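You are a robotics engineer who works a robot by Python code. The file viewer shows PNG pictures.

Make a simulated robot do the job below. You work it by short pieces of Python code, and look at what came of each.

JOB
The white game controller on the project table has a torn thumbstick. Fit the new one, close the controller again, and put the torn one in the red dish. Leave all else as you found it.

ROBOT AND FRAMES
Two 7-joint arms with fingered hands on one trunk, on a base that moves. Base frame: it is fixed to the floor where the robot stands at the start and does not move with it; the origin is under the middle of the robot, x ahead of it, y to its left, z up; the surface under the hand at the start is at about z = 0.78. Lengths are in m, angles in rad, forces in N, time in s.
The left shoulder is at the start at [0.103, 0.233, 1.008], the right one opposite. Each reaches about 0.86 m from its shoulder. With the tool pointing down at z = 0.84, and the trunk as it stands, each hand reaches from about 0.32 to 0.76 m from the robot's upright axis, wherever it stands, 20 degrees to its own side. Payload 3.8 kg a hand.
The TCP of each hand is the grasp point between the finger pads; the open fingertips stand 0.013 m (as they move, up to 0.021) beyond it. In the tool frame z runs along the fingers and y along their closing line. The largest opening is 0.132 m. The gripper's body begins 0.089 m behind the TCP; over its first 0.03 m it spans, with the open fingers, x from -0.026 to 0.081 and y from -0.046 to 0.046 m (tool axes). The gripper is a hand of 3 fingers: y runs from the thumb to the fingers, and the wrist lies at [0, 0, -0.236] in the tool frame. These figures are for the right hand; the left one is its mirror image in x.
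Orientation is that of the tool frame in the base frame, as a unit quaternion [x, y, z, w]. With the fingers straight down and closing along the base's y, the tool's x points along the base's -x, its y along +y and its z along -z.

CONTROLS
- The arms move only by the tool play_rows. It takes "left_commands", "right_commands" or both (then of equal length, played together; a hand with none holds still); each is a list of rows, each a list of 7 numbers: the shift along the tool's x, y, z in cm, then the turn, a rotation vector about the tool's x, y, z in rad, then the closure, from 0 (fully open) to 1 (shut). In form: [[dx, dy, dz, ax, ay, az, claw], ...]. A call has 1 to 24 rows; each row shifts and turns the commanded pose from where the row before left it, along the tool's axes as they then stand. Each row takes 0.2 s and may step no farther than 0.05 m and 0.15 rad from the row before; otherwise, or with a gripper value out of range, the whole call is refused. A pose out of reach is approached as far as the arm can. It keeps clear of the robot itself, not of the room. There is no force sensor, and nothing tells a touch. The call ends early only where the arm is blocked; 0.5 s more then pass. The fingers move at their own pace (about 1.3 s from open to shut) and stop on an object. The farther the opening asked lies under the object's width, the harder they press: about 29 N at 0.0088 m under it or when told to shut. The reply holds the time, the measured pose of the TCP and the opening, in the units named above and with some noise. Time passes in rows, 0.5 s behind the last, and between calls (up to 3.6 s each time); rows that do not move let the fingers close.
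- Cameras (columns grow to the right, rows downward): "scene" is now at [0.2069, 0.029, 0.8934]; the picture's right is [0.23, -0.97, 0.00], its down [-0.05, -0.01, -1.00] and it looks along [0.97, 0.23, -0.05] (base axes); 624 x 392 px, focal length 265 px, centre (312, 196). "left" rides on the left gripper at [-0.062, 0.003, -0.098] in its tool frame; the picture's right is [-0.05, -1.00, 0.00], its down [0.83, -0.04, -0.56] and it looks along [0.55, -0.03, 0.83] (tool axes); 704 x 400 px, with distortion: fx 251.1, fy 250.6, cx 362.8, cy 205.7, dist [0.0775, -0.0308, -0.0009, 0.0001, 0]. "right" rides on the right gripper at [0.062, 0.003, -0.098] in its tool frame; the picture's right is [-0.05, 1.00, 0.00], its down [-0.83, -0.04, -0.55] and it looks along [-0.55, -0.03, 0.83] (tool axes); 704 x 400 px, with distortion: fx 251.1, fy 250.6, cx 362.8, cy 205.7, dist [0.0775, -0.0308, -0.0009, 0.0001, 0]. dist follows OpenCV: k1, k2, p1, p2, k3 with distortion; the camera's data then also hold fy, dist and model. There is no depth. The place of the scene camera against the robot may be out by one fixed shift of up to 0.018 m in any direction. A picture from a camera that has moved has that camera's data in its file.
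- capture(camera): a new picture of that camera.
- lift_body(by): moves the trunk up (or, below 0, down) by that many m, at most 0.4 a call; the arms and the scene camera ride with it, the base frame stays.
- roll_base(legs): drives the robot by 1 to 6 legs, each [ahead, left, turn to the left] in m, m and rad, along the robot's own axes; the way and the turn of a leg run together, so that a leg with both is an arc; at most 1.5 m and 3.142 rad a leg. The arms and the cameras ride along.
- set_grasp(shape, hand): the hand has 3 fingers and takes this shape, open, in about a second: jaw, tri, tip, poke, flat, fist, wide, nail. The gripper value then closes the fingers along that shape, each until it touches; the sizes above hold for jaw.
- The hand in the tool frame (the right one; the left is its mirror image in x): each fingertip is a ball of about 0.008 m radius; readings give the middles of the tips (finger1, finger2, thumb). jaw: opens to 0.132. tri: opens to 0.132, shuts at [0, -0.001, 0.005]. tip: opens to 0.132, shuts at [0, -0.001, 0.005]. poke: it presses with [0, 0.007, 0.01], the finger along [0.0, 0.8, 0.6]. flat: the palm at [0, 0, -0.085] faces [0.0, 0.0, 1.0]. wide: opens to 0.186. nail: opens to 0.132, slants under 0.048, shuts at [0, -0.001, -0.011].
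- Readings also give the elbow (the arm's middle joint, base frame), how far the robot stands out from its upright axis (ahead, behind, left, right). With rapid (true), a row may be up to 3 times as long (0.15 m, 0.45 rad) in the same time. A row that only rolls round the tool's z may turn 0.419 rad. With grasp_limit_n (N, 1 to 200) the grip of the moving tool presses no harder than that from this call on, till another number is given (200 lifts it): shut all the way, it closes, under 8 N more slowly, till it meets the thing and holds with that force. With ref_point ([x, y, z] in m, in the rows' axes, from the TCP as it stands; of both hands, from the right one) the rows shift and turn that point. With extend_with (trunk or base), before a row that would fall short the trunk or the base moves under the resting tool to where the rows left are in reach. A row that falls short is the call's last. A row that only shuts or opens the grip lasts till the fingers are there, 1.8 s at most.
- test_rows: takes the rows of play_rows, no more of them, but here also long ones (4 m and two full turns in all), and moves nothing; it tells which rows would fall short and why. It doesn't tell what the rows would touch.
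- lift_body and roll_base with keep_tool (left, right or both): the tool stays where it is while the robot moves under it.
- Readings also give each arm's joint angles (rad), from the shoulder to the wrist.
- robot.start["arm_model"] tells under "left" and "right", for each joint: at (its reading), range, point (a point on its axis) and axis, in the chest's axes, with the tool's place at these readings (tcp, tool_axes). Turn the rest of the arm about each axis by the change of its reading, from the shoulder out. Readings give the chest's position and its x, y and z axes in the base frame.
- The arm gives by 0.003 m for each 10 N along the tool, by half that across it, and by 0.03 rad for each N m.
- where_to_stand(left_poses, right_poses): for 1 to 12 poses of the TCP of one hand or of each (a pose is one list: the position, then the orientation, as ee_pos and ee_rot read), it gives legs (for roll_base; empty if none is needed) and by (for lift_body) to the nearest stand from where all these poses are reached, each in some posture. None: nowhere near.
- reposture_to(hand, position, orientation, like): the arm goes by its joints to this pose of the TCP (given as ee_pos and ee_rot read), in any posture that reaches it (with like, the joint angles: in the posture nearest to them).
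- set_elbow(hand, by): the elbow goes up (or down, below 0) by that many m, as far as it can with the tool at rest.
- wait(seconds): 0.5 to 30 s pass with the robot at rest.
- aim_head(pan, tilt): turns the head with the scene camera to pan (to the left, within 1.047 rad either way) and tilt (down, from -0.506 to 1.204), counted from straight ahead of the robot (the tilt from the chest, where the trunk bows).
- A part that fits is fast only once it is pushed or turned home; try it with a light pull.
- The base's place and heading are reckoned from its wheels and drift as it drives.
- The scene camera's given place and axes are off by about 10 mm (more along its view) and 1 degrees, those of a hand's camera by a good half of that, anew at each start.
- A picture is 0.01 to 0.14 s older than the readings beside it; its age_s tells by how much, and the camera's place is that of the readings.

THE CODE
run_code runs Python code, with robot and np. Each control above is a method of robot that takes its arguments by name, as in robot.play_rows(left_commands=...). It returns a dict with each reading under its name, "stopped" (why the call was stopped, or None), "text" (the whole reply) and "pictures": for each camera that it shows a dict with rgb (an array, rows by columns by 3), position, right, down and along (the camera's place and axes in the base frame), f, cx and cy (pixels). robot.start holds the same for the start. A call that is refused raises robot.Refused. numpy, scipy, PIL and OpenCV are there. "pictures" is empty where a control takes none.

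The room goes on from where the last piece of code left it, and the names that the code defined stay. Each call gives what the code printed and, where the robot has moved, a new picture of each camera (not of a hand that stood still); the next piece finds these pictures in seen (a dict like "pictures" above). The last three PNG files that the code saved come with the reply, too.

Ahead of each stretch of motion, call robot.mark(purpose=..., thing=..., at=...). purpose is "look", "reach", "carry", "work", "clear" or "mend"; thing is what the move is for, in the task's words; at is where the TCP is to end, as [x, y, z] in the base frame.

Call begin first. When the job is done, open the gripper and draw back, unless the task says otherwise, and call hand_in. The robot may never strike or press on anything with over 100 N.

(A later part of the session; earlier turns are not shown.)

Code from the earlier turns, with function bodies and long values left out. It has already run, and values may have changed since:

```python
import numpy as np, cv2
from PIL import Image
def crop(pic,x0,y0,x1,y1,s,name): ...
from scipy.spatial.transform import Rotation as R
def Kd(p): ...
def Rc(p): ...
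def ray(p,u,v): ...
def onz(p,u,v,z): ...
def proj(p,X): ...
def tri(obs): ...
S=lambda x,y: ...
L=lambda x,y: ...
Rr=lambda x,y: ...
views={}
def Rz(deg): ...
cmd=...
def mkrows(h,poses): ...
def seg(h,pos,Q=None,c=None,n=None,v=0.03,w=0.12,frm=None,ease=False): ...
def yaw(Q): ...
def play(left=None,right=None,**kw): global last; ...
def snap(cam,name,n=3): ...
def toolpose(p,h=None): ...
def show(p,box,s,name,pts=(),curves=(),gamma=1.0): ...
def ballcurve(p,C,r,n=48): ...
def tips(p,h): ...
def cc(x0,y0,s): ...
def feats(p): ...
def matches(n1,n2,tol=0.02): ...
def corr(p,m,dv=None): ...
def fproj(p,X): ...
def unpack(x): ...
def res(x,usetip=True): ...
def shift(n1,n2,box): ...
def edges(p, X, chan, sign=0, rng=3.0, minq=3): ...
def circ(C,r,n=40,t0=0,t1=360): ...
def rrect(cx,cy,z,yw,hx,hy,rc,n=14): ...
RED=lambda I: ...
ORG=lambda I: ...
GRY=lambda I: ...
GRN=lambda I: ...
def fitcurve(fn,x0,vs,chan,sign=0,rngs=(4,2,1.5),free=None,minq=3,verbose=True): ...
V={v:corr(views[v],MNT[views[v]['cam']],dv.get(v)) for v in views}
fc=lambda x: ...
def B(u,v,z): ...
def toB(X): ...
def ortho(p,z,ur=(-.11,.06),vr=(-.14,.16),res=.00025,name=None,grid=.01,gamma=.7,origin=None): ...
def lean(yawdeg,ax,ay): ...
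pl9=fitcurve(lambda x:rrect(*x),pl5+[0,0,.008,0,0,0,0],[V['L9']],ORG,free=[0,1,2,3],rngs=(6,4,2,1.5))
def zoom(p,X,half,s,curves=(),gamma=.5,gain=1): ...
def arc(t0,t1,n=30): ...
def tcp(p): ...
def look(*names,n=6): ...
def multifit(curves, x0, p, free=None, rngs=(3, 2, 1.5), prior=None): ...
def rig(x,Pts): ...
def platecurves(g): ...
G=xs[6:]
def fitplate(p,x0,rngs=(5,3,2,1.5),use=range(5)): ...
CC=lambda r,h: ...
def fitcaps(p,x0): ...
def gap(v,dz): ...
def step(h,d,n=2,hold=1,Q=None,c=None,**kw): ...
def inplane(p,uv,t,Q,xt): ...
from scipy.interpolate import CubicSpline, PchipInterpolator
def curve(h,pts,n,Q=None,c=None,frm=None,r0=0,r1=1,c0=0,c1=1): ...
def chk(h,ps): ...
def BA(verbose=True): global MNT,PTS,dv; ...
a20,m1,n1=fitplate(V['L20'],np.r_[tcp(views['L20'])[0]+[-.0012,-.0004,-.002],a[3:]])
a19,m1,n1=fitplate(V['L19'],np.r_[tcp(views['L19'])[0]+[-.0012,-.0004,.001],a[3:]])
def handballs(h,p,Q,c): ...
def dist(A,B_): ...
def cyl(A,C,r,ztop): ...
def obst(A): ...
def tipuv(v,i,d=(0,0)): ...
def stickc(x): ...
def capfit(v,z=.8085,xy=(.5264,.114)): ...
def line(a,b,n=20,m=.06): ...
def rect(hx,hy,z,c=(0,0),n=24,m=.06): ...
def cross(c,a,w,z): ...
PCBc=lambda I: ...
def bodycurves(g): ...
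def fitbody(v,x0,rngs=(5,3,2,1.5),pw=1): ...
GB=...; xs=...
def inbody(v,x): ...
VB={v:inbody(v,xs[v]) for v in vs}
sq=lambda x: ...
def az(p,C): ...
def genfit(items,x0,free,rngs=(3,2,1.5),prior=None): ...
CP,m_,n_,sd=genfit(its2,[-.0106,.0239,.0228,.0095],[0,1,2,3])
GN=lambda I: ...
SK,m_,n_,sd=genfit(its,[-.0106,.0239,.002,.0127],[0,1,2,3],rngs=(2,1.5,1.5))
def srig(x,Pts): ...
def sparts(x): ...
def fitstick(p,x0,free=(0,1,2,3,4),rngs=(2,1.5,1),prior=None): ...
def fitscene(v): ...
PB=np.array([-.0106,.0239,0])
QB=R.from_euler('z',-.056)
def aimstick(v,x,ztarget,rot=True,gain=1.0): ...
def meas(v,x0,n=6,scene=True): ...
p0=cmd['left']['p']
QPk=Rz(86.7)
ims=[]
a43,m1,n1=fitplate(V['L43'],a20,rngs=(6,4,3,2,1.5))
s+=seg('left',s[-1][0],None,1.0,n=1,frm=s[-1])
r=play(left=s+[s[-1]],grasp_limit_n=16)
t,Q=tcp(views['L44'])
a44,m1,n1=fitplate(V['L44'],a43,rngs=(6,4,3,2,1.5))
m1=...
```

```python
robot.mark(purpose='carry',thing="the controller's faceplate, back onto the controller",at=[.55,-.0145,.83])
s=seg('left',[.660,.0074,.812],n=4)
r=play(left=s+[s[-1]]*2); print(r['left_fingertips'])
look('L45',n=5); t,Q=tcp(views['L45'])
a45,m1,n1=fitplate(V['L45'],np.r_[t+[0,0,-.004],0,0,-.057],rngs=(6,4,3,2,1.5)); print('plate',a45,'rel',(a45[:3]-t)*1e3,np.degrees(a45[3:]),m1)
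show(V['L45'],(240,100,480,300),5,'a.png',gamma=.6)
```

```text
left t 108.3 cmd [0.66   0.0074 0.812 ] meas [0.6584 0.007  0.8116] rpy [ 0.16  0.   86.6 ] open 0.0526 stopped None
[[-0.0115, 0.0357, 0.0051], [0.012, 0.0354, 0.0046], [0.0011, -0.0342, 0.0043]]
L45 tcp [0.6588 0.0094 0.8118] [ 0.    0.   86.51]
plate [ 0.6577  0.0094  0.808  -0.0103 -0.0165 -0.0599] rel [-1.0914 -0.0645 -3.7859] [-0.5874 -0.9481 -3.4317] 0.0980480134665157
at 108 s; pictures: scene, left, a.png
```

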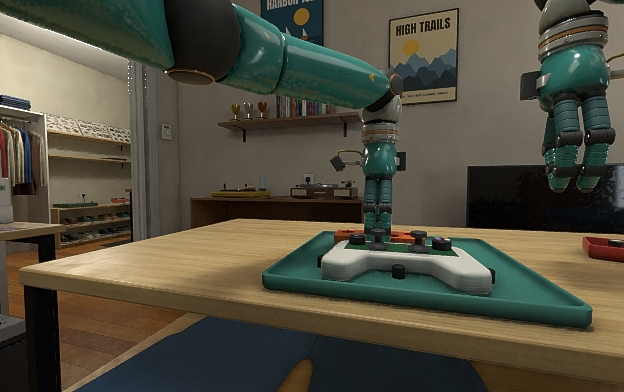

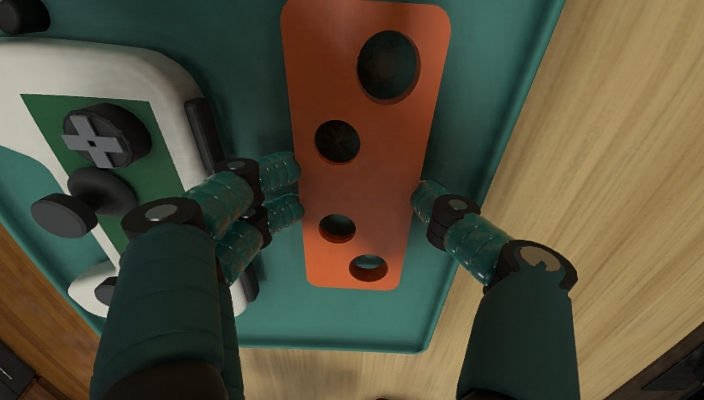

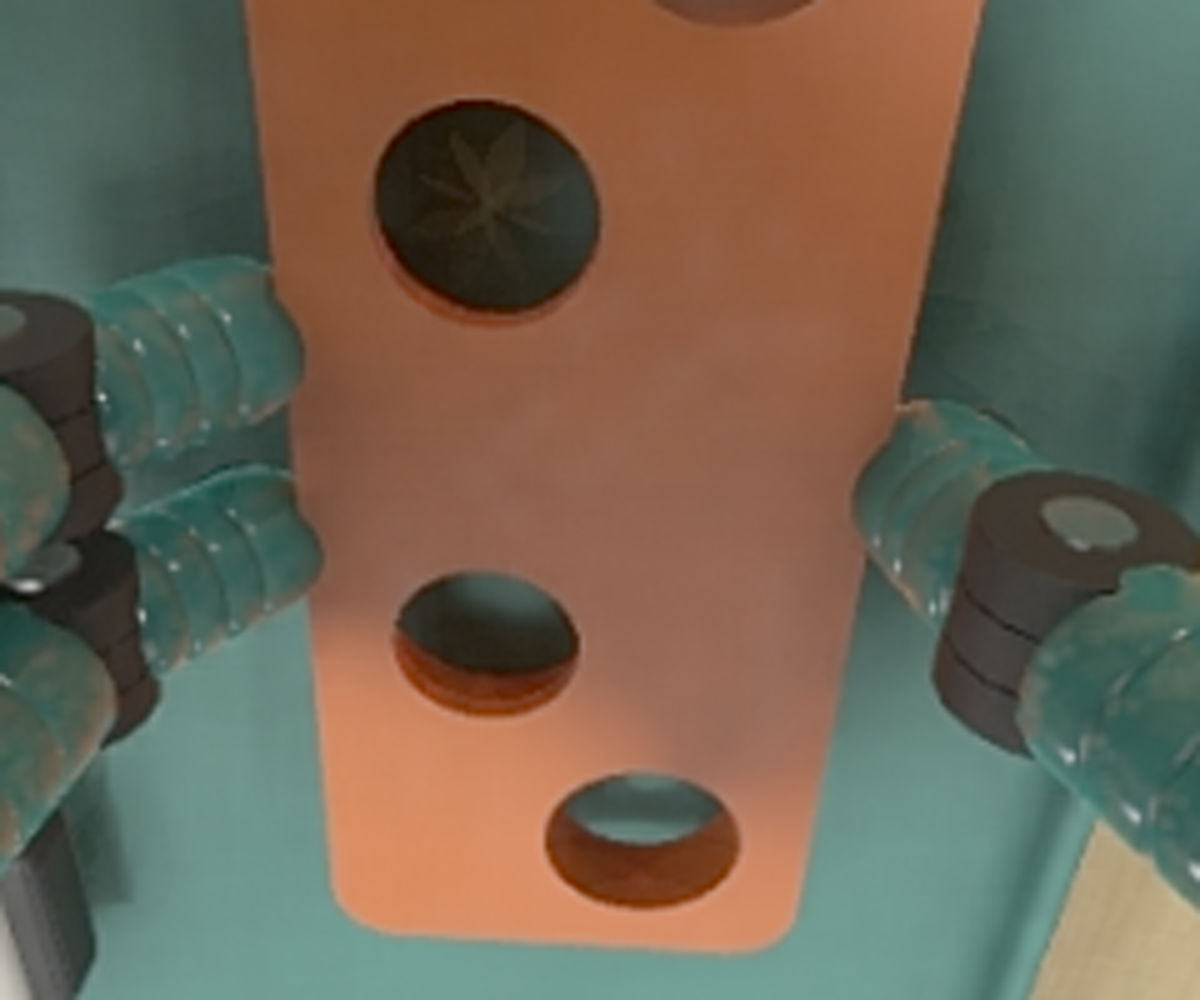

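```python
G=G*0.9885; PC=platecurves(G); HT=np.array([[G[6],G[7],0],[G[6],-G[7],0]])
def plate(v,x0,use=range(5)):
    a_,m1,n1=fitplate(V[v],x0,rngs=(6,4,3,2,1.5),use=use); t,Q=tcp(views[v]); print(v,'plate in hand',(Q.inv().apply(a_[:3]-t)*1e3).round(2),'tilt',np.degrees(a_[3:]).round(2),round(m1,2)); return a_
a45=plate('L45',a45)
a5=plate('L5',np.r_[tcp(views['L5'])[0]+[0,0,-.002],0,0,-.06]); a7=plate('L7',np.r_[tcp(views['L7'])[0]+[0,0,-.002],0,0,-.06])
# seated pose of the plate in the board's frame, from the d-pad cross seen in its hole
crs=cross((GB[2],GB[3]),GB[4],GB[5],GB[6])
xo,m_,n_,sd=genfit([(V[v],lambda x,c=c,a_=a_:rig(a_,c-x),GRY,0,2) for v,a_ in(('L5',a5),('L7',a7)) for c in crs]+[(V[v],lambda x,a_=a_,sg=sg:rig(a_,circ([-.0106,sg*.024,CP[2]],CP[3],30,170,355)-x),ORG,0,2) for v,a_ in(('L5',a5),('L7',a7)) for sg in(1,-1)],[-.0005,0,.012],[0,1,2]); print('plate in board',xo,m_,n_,sd)
SEAT=xo
b5=a5.copy(); b5[:3]=rig(a5,-SEAT); VB['L5']=inbody('L5',b5)
# silhouettes of the grips
def learn(v,px,z):
    p=VB[v]; X=np.array([onz(p,*u,z) for u in px]); d=np.r_[0,np.cumsum(np.linalg.norm(np.diff(X,axis=0),axis=1))]
    X=PchipInterpolator(d,X)(np.linspace(0,d[-1],24))
    for rg in (4,2):
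        es=edges(p,X,RED,0,rg,3)
        for i,uv,_ in es: X[i]=onz(p,*uv,z)
    return X
SIL=[learn('L5',[(168,12),(172,32),(183,48),(205,62),(245,82),(280,99)],-.003),learn('L5',[(250,273),(258,279),(275,281),(303,281)],-.003)]
show(VB['L5'],(150,0,500,300),4,'a.png',curves=[fproj(VB['L5'],c) for c in SIL],gamma=.7)
r=robot.wait(seconds=0.5); last=r; look('L46',n=3); a46=plate('L46',a45)
```

```text
L45 plate in hand [-0.61  1.08  2.55] tilt [-0.59 -0.93 -3.43] 0.1
L5 plate in hand [-0.12 -0.7   1.97] tilt [-0.07 -0.31 -3.72] 0.1
L7 plate in hand [-0.12 -0.16  2.5 ] tilt [-0.23 -0.47 -3.5 ] 0.1
plate in board [-0.0005  0.0001  0.0118] 0.2 216 [0. 0. 0.]
L46 tcp [0.6588 0.0096 0.8117] [ 0.   -0.01 86.53]
L46 plate in hand [-0.61  1.08  2.56] tilt [-0.57 -0.93 -3.42] 0.1
at 109 s; pictures: scene, a.png
```

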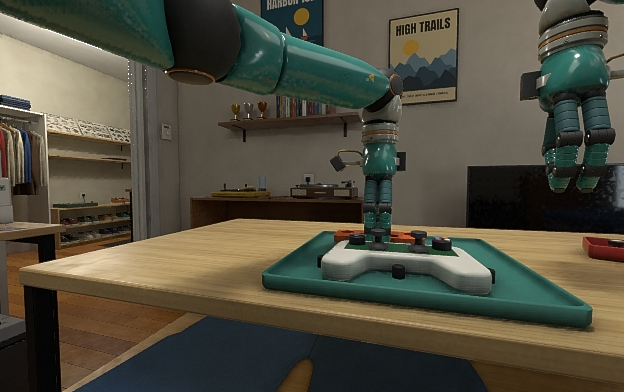

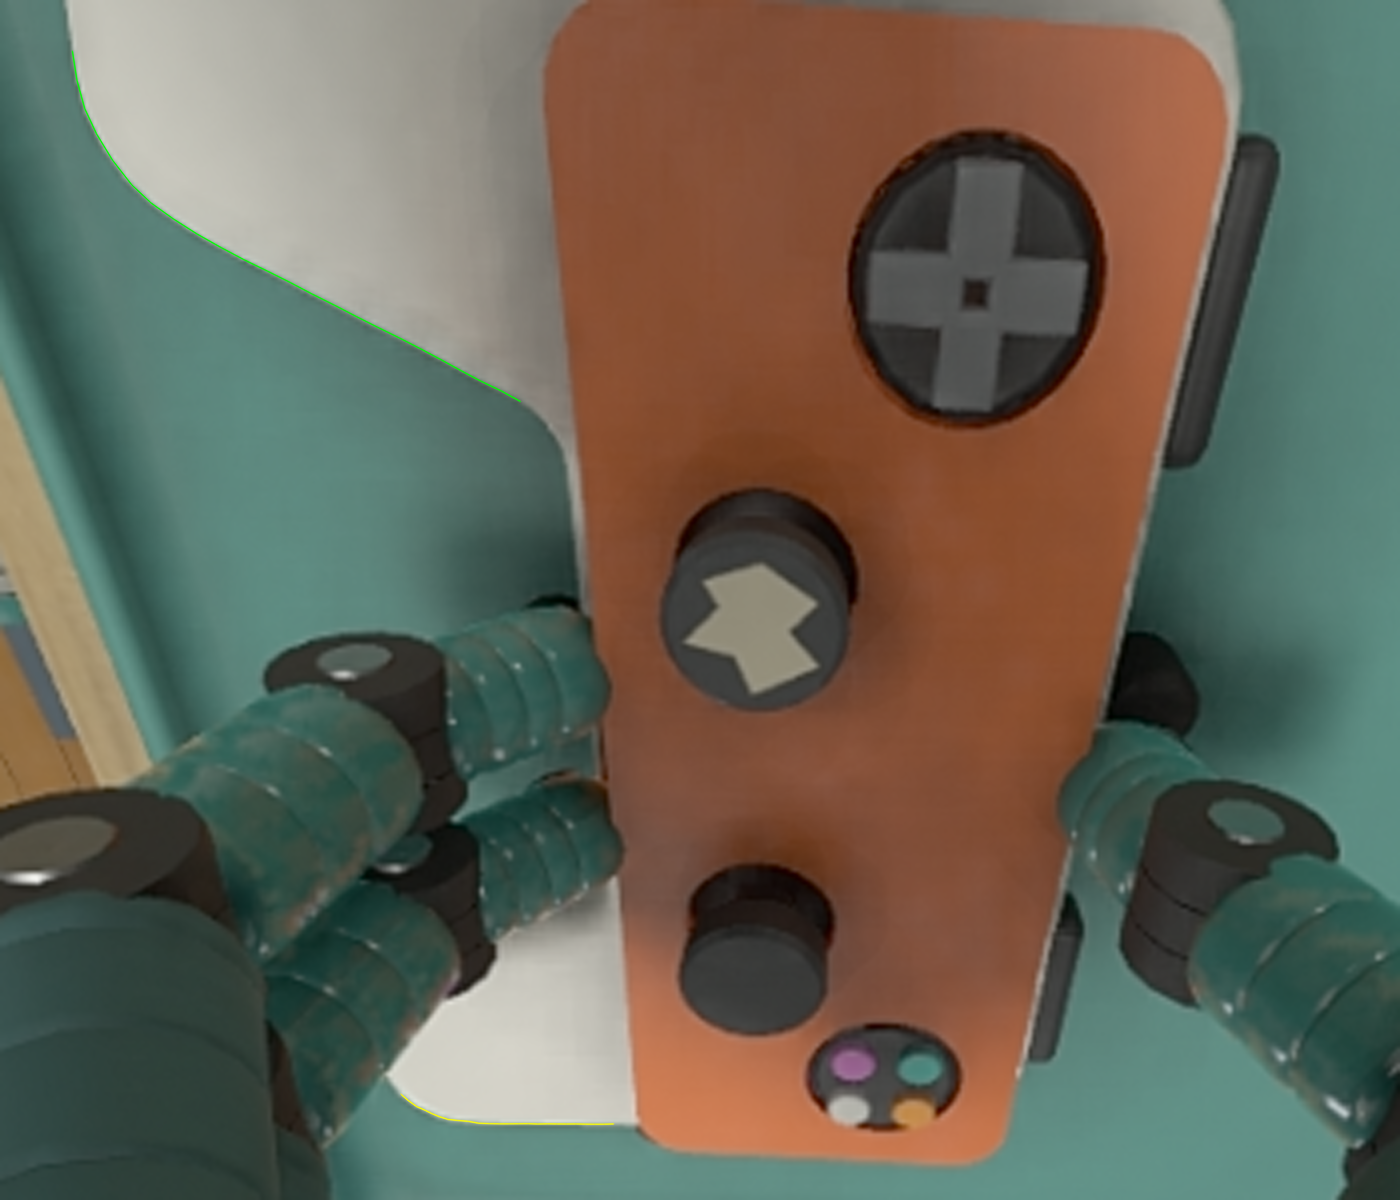

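```python
QC=R.from_rotvec(np.radians([.45,.7,0]))*cmd['left']['R']
p0=cmd['left']['p']; TC=np.array([.552,-.0162,.854])
s=curve('left',[p0+[0,0,.022],[.645,.003,.862],[.58,-.011,.868],TC+[.002,0,.006],TC],16,QC); chk('left',s)
r=play(left=s+[s[-1]]*2)
def bodyunder(v,x0,caps=True):
    p=V[v]; it=[(p,lambda x,c=c:rig(x,c),RED,0,3) for c in SIL]
    x,m_,n_,sd=genfit(it,x0,[0,1],rngs=(6,4,2))
    it+=[(p,lambda x,c=c:rig(x,c),GRY,0,.8) for c in crs]
    x,m_,n_,sd=genfit(it,x,[0,1,2,5],rngs=(3,2,1.5),prior=lambda z:np.r_[(z[2]-x0[2])/.001*.2,(z[5]-x0[5])/.005*.2]); return x,m_
def pmeas(v,n=6,scene=True):
    look(v,n=n); t,Q=tcp(views[v])
    a_=plate(v,np.r_[t+Q.apply([-.0006,.0011,.0026]),0,0,-.06],use=range(3))
    b_,m_=bodyunder(v,np.array([.5505,-.0143,.8121,-.002,-.003,-.058])); xs[v]=b_; VB[v]=inbody(v,b_)
    d=QB.inv().apply(rig(a_,HT)-rig(b_,HT+SEAT)); print(v,'body',b_,round(m_,2),'plate-seat mm',(d*1e3).round(2).tolist(),'rot',np.degrees(a_[3:]-b_[3:]).round(2))
    cv=[fproj(VB[v],c) for c in SIL+crs]+[fproj(VB[v],circ([-.0106,sg*.024,CP[2]],CP[3])) for sg in(1,-1)]
    q_=dict(VB[v]); q_['rgb']=q_['rgb']*1.3; show(q_,(170,0,490,300),4,'a.png',curves=cv,gamma=.55)
    if scene:
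        w='S'+v[1:]; look(w,n=4); show(V[w],(320,195,490,285),8,'b.png',gamma=.7)
    return d.mean(0),a_[3:]-b_[3:]
d47,r47=pmeas('L47')
```

```text
left 16 max step cm 1.57 rad 0.001
left t 112.5 cmd [ 0.552  -0.0162  0.854 ] meas [ 0.5522 -0.0175  0.8542] rpy [ 0.82 -0.3  86.43] open 0.0526 stopped None
L47 tcp [ 0.5513 -0.0152  0.8544] [ 0.77 -0.31 86.52]
L47 plate in hand [-0.53  1.1   2.65] tilt [-0.18 -0.39 -3.43] 0.19
L47 body [ 0.5502 -0.0139  0.812  -0.002  -0.003  -0.0588] 0.18 plate-seat mm [[0.6, -0.73, 27.99], [0.54, -0.73, 28.03]] rot [-0.06 -0.22 -0.06]
at 113 s; pictures: scene, left, a.png, b.png
```

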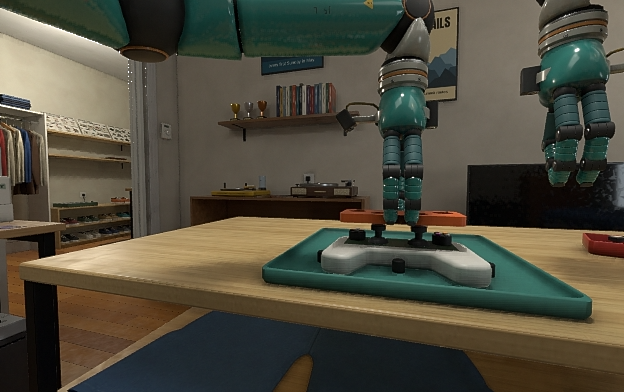

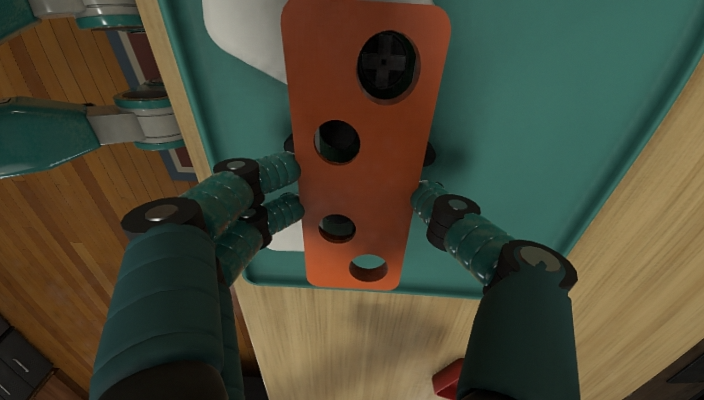

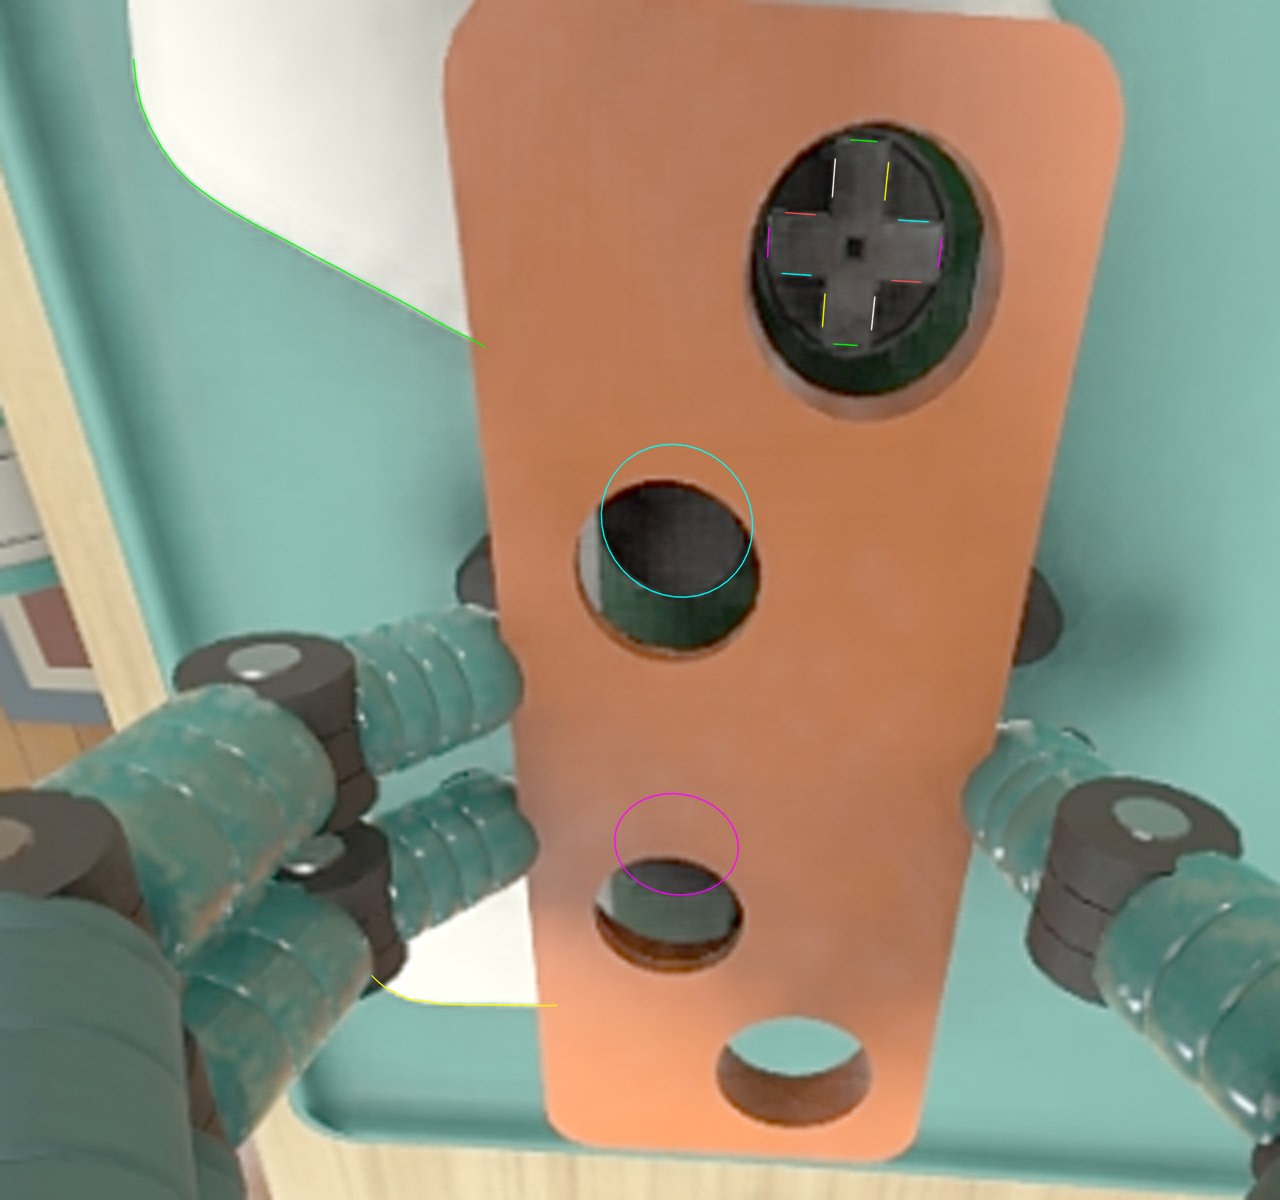

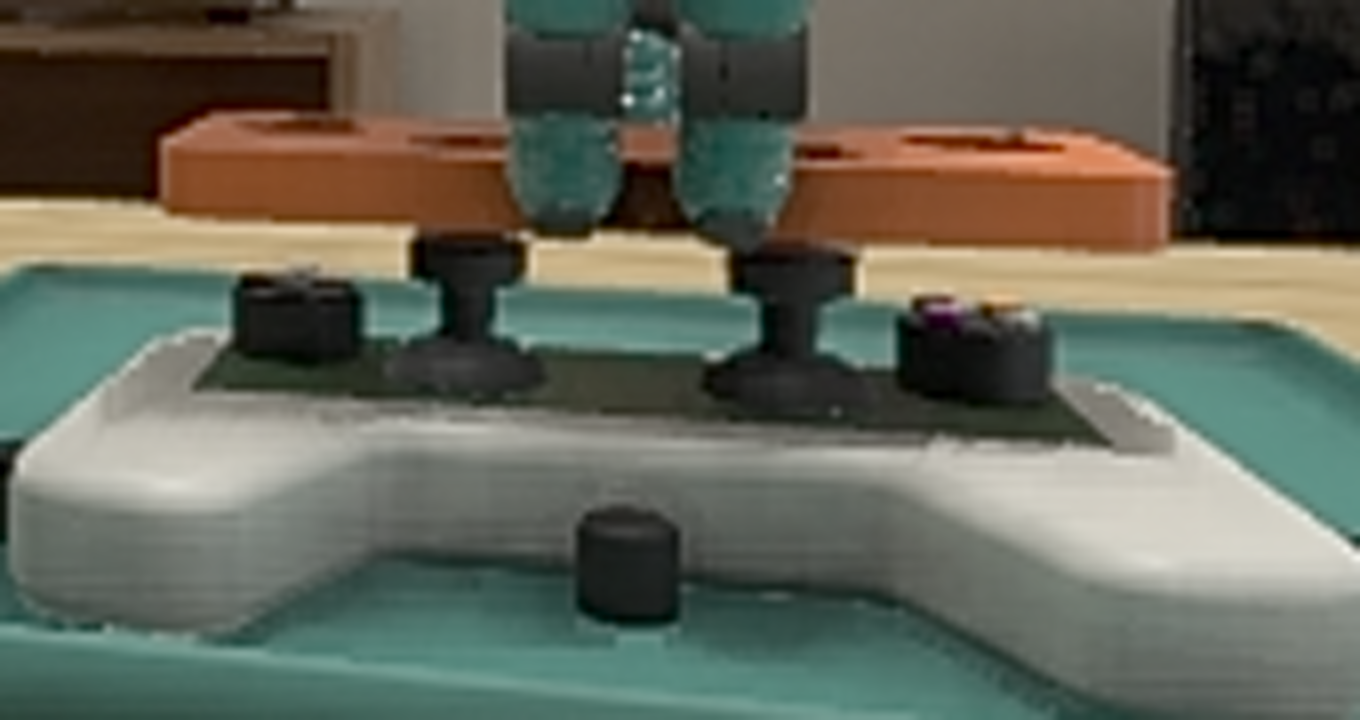

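```python
r=step('left',QB.apply([-.55,.7,-11.5]),n=5,hold=2)
d48,r48=pmeas('L48')
```

```text
left t 114.0 cmd [ 0.5515 -0.0155  0.8425] meas [ 0.5502 -0.0144  0.8424] rpy [ 0.82 -0.3  86.43] open 0.0526 stopped None
L48 tcp [ 0.551  -0.0143  0.8429] [ 0.84 -0.27 86.59]
L48 plate in hand [-0.51  1.06  2.58] tilt [-0.25 -0.17 -3.35] 0.1
L48 body [ 0.5502 -0.0141  0.8118 -0.002  -0.003  -0.06  ] 0.23 plate-seat mm [[0.25, 0.26, 16.63], [0.33, 0.26, 16.74]] rot [-0.14  0.01  0.09]
at 114 s; pictures: scene, left, a.png, b.png
```

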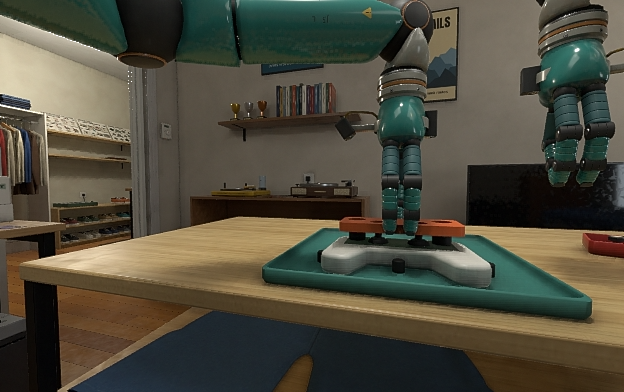

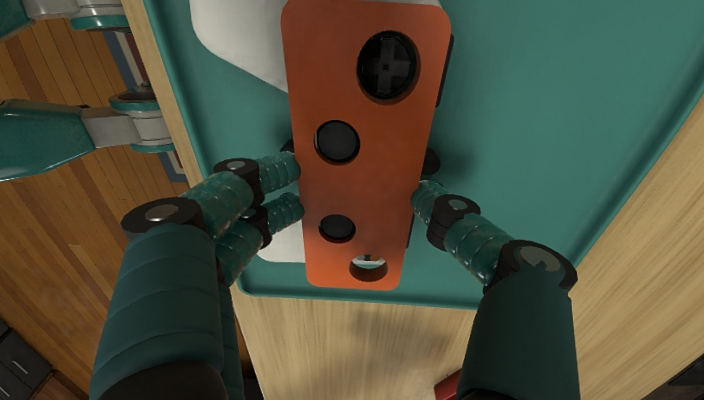

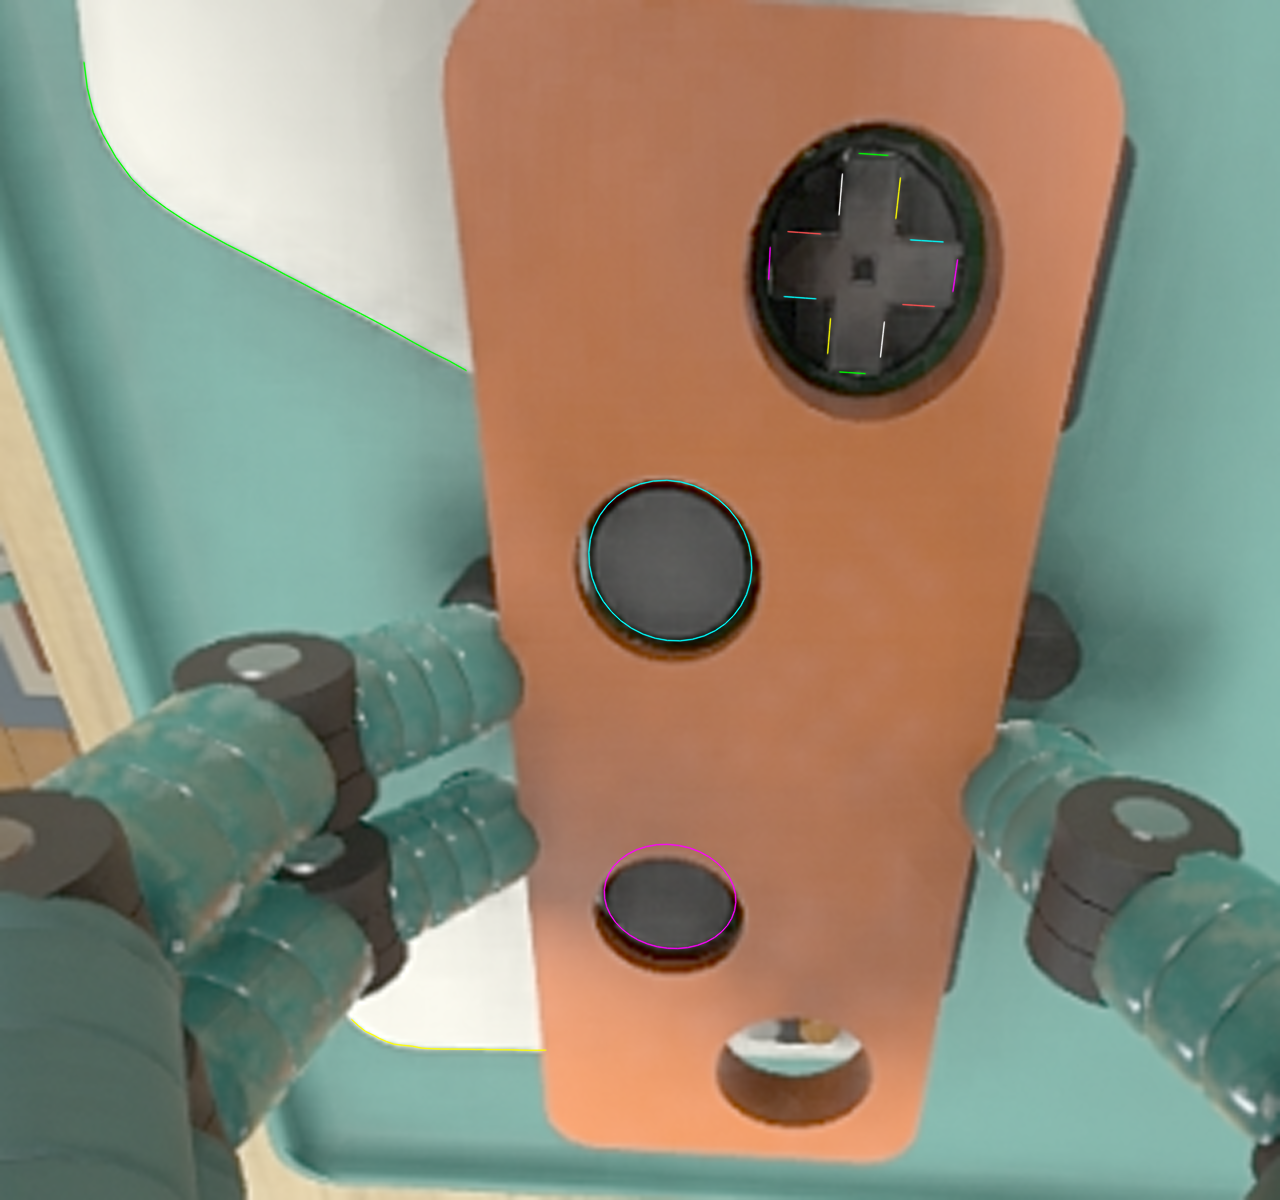

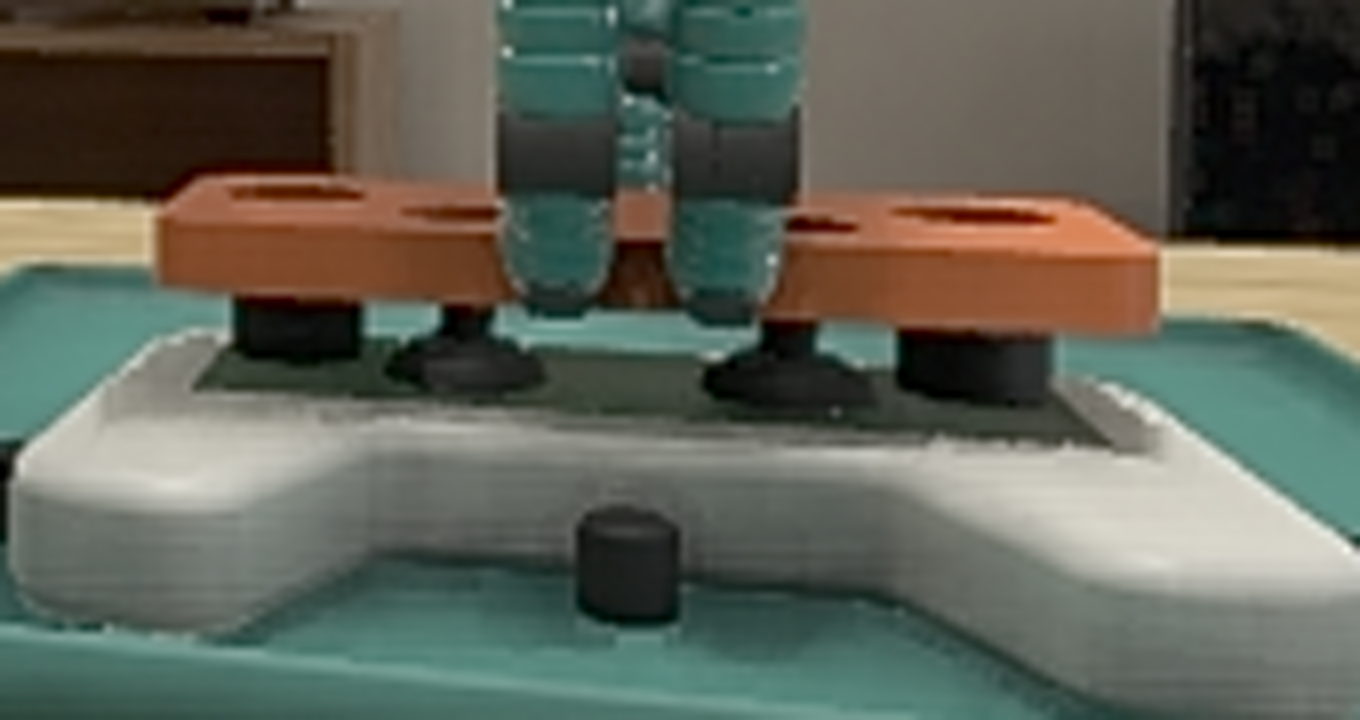

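```python
robot.mark(purpose="carry", thing="faceplate", at=[0.5513,-0.0157,0.826])
r=step('left',QB.apply([-.3,-.25,-7]),n=4,hold=2)
look('L49','S49')
print(pmeas('L49'))
print(cmd['left'][0], tcp('L49'))
```

```text
left t 115.3 cmd [ 0.5512 -0.0157  0.8355] meas [ 0.5502 -0.0154  0.835 ] rpy [ 0.82 -0.3  86.43] open 0.0526 stopped None
L49 tcp [ 0.5495 -0.0144  0.8349] [ 0.76 -0.32 86.5 ]
L49 tcp [ 0.5495 -0.0144  0.8349] [ 0.76 -0.32 86.5 ]
L49 plate in hand [-0.55  0.95  2.56] tilt [-0.25 -0.16 -3.48] 0.1
L49 body [ 0.5494 -0.014   0.8114 -0.002  -0.003  -0.0625] 0.19 plate-seat mm [[-0.39, -0.01, 9.15], [-0.31, -0.01, 9.27]] rot [-0.14  0.02  0.1 ]
(array([-0.0004, -0.    ,  0.0092]), array([-0.0024,  0.0003,  0.0017]))
Traceback (most recent call last):
  File "code72", line 5, in <module>
    print(cmd['left'][0], tcp('L49'))
          ~~~~~~~~~~~^^^
KeyError: 0
at 115 s; pictures: scene, left, a.png, b.png
```

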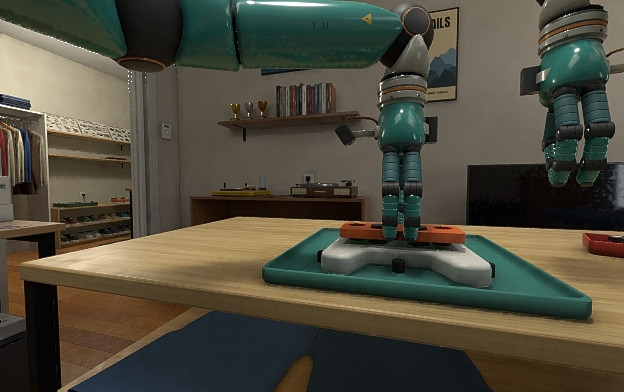

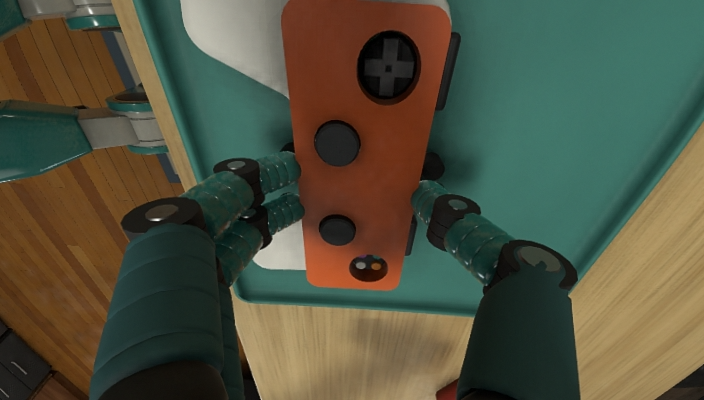

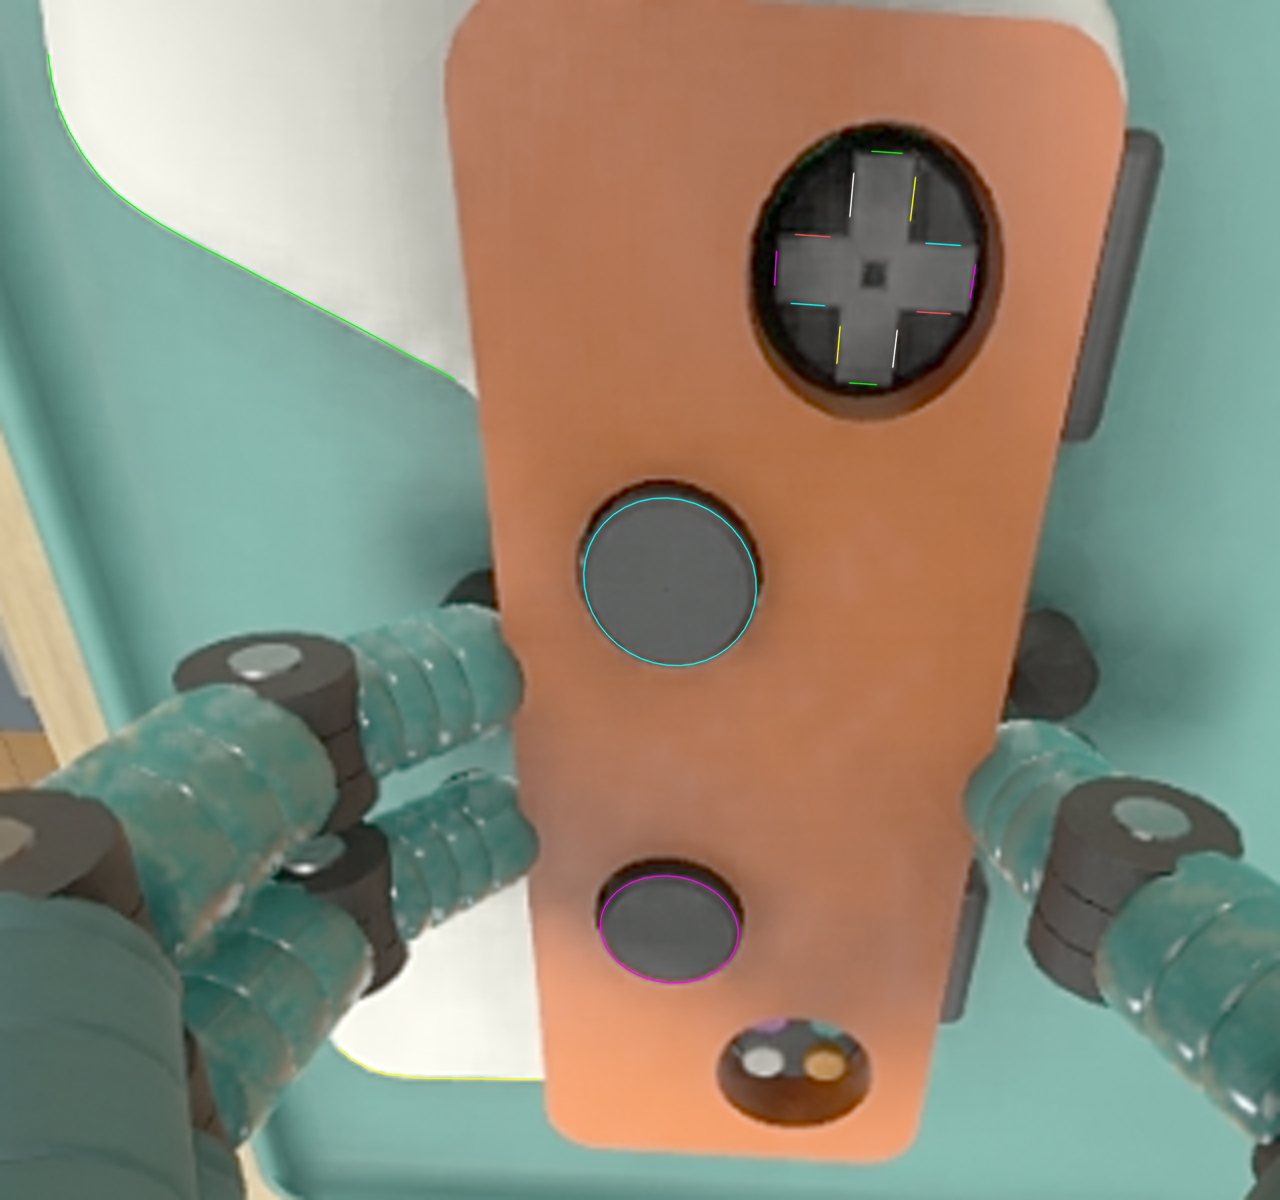

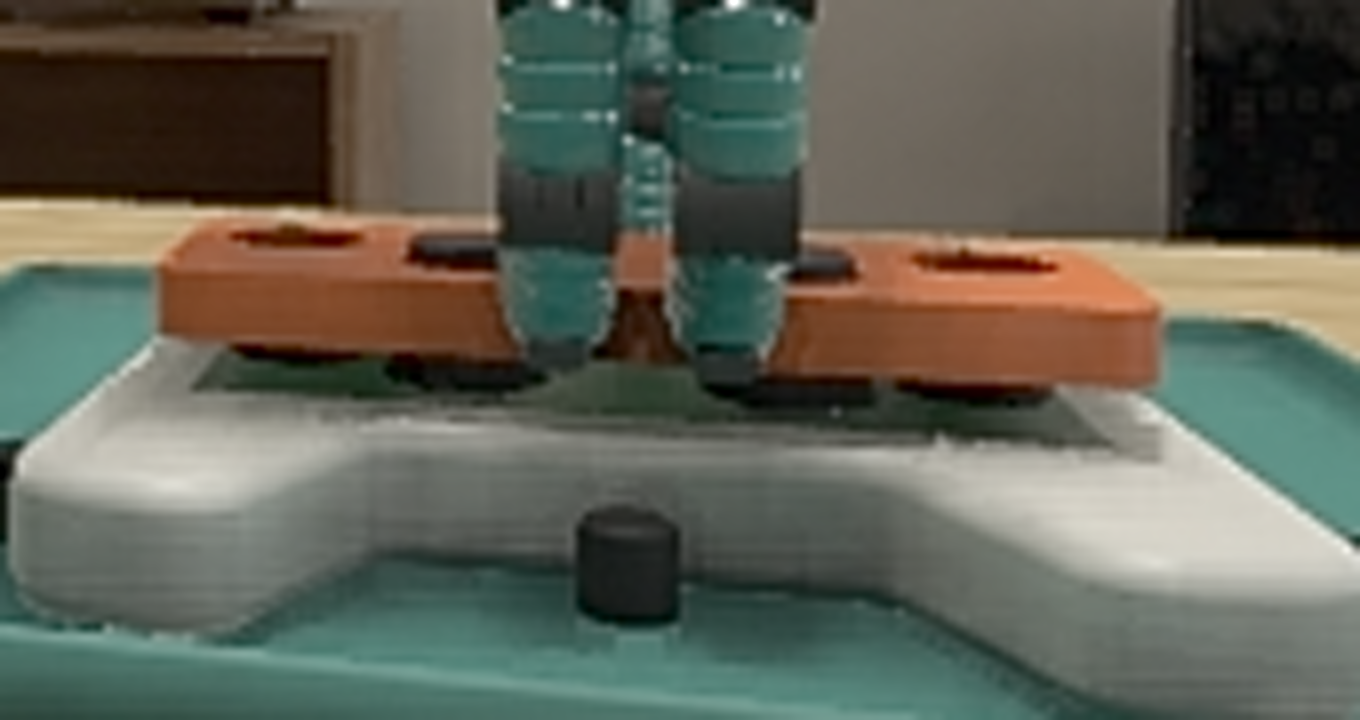

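```python
r=step('left',QB.apply([.15,0,-9.5]),n=4,hold=2)
look('L50','S50')
print(pmeas('L50'))
print(cmd['left'], tcp('L50'))
```

```text
left t 116.6 cmd [ 0.5513 -0.0157  0.826 ] meas [ 0.5509 -0.0158  0.8257] rpy [ 0.82 -0.3  86.51] open 0.0526 stopped None
L50 tcp [ 0.5502 -0.0157  0.8251] [ 0.89 -0.38 86.59]
L50 tcp [ 0.5502 -0.0157  0.8251] [ 0.89 -0.38 86.59]
L50 plate in hand [-0.71  1.03  2.5 ] tilt [-0.03 -0.13 -3.31] 0.1
L50 body [ 0.5501 -0.0146  0.8111 -0.002  -0.003  -0.0614] 0.11 plate-seat mm [[-0.33, -0.6, -0.28], [-0.15, -0.6, -0.34]] rot [0.08 0.04 0.21]
(array([-0.0002, -0.0006, -0.0003]), array([0.0014, 0.0007, 0.0036]))
Traceback (most recent call last):
  File "code73", line 4, in <module>
    print(cmd['left'], tcp('L50'))
                       ~~~^^^^^^^
  File "code23", line 3, in tcp
    M=MR_ if p['cam']=='left' else MRR
             ~^^^^^^^
TypeError: string indices must be integers, not 'str'
at 117 s; pictures: scene, left, a.png, b.png
```

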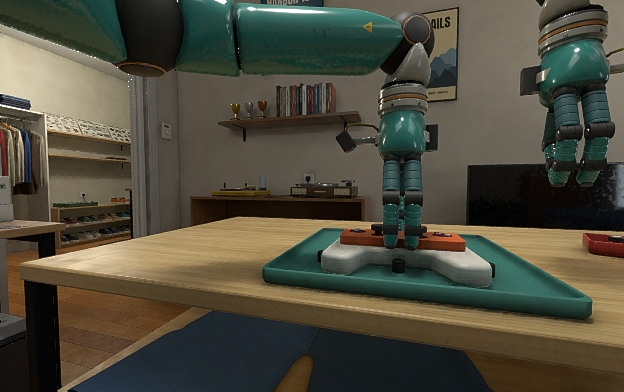

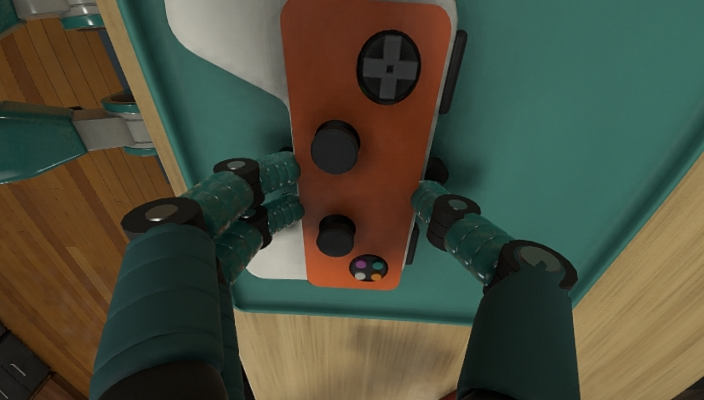

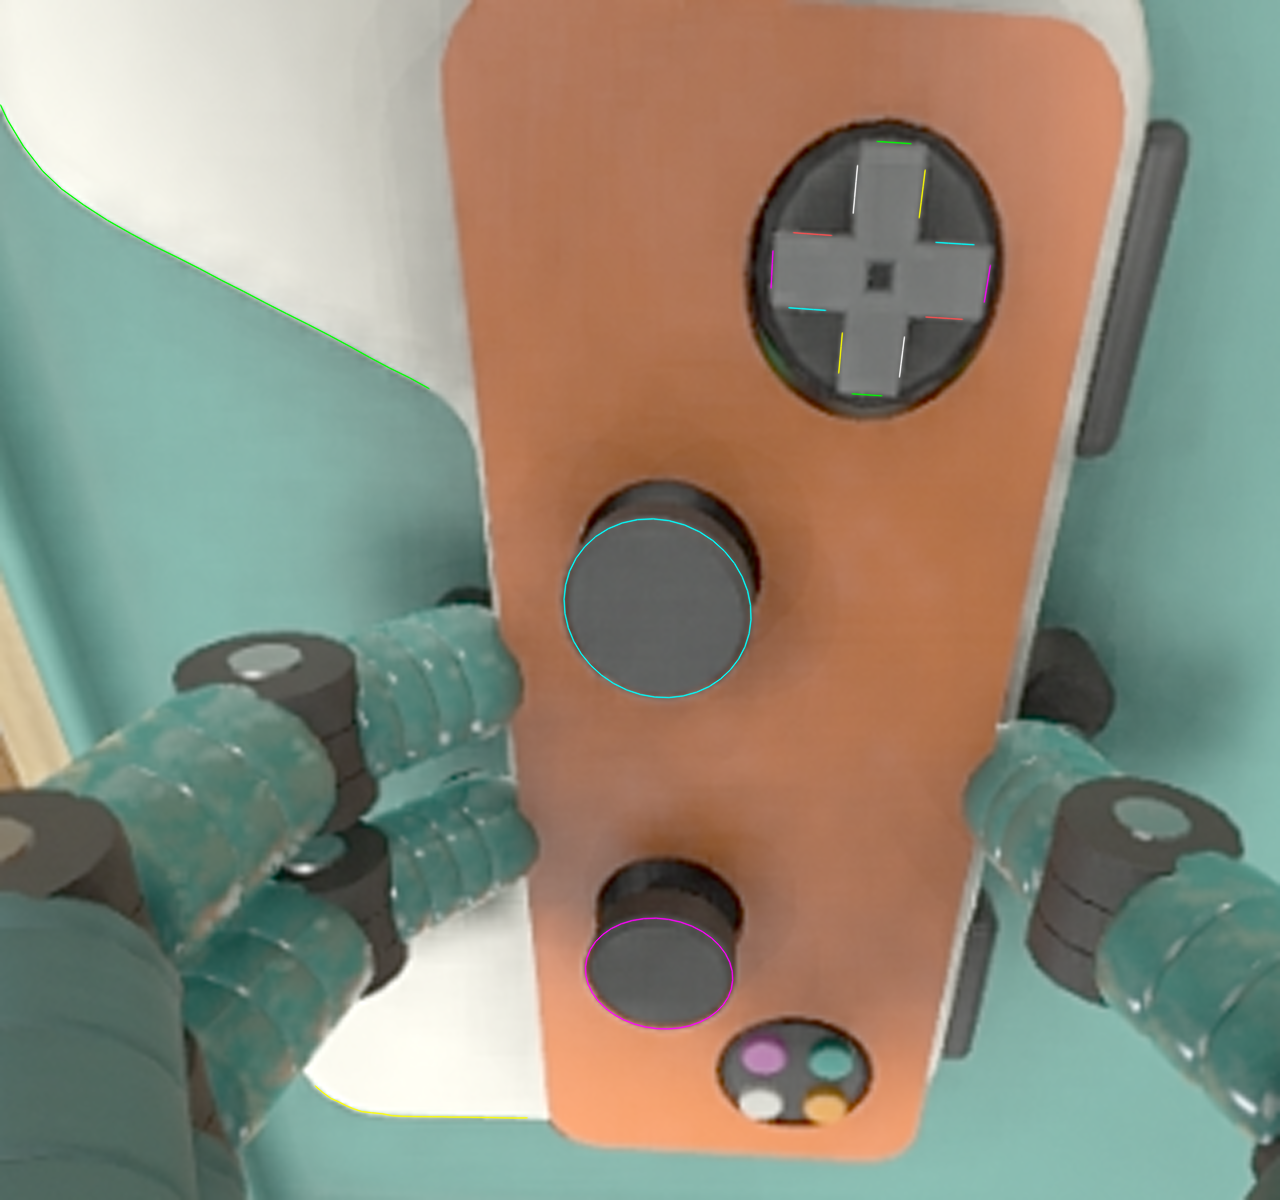

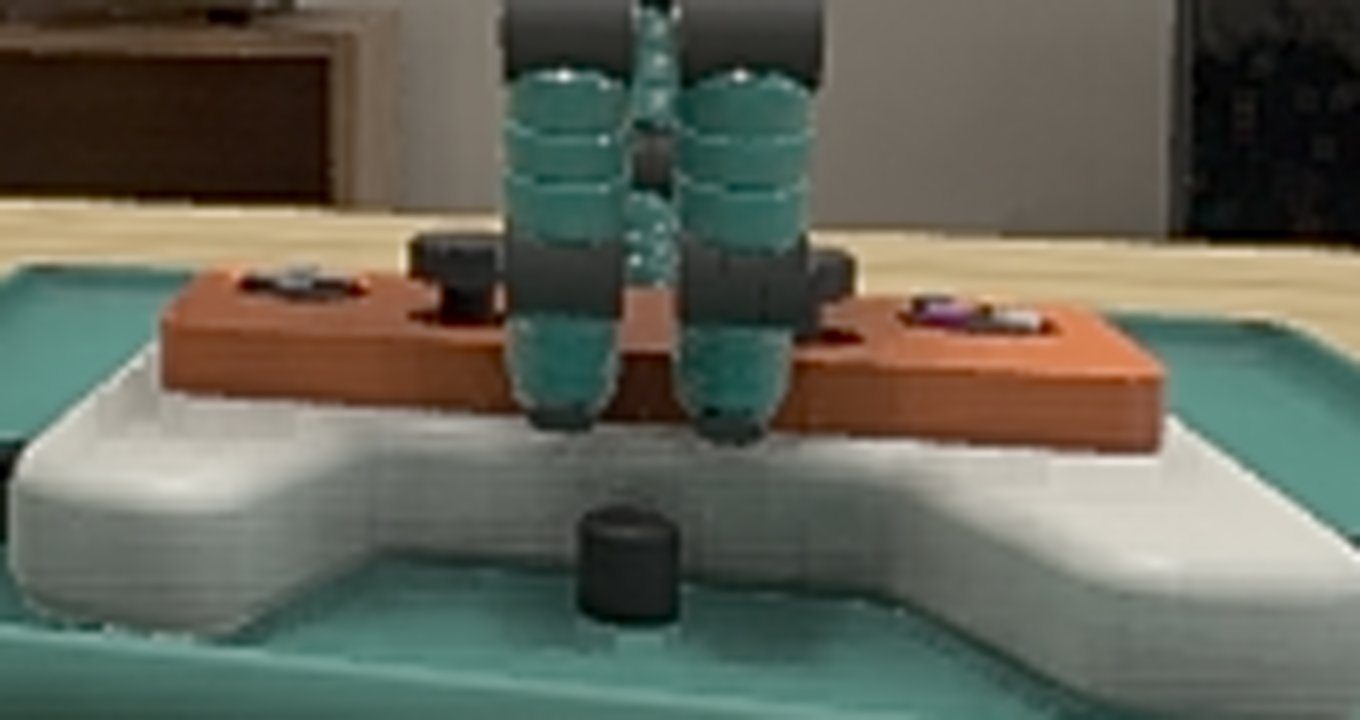

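```python
robot.mark(purpose="work", thing="faceplate", at=[0.5513,-0.0153,0.822])
r=step('left',QB.apply([0,.4,-4.0]),n=3,hold=2)
look('L51','S51')
print(pmeas('L51'))
print(cmd['left'])
```

```text
left t 117.7 cmd [ 0.5513 -0.0153  0.822 ] meas [ 0.5509 -0.0155  0.8252] rpy [ 0.81 -0.14 86.43] open 0.0527 stopped None
L51 tcp [ 0.55   -0.0153  0.8254] [ 0.83 -0.27 86.56]
L51 tcp [ 0.55   -0.0153  0.8254] [ 0.83 -0.27 86.56]
L51 plate in hand [-0.62  0.89  1.76] tilt [ 0.04 -0.23 -3.38] 0.1
L51 body [ 0.5499 -0.0145  0.812  -0.002  -0.003  -0.0616] 0.1 plate-seat mm [[-0.26, -0.38, -0.07], [-0.13, -0.38, -0.2]] rot [ 0.15 -0.06  0.15]
(array([-0.0002, -0.0004, -0.0001]), array([ 0.0026, -0.0011,  0.0027]))
{'p': array([ 0.5513, -0.0153,  0.822 ]), 'R': Rotation.from_matrix(array([[-0.0611, -0.9981, -0.0122],
                            [-0.9981,  0.061 ,  0.0079],
                            [-0.0071,  0.0127, -0.9999]])), 'c': np.float64(1.0)}
at 118 s; pictures: scene, a.png, b.png
```

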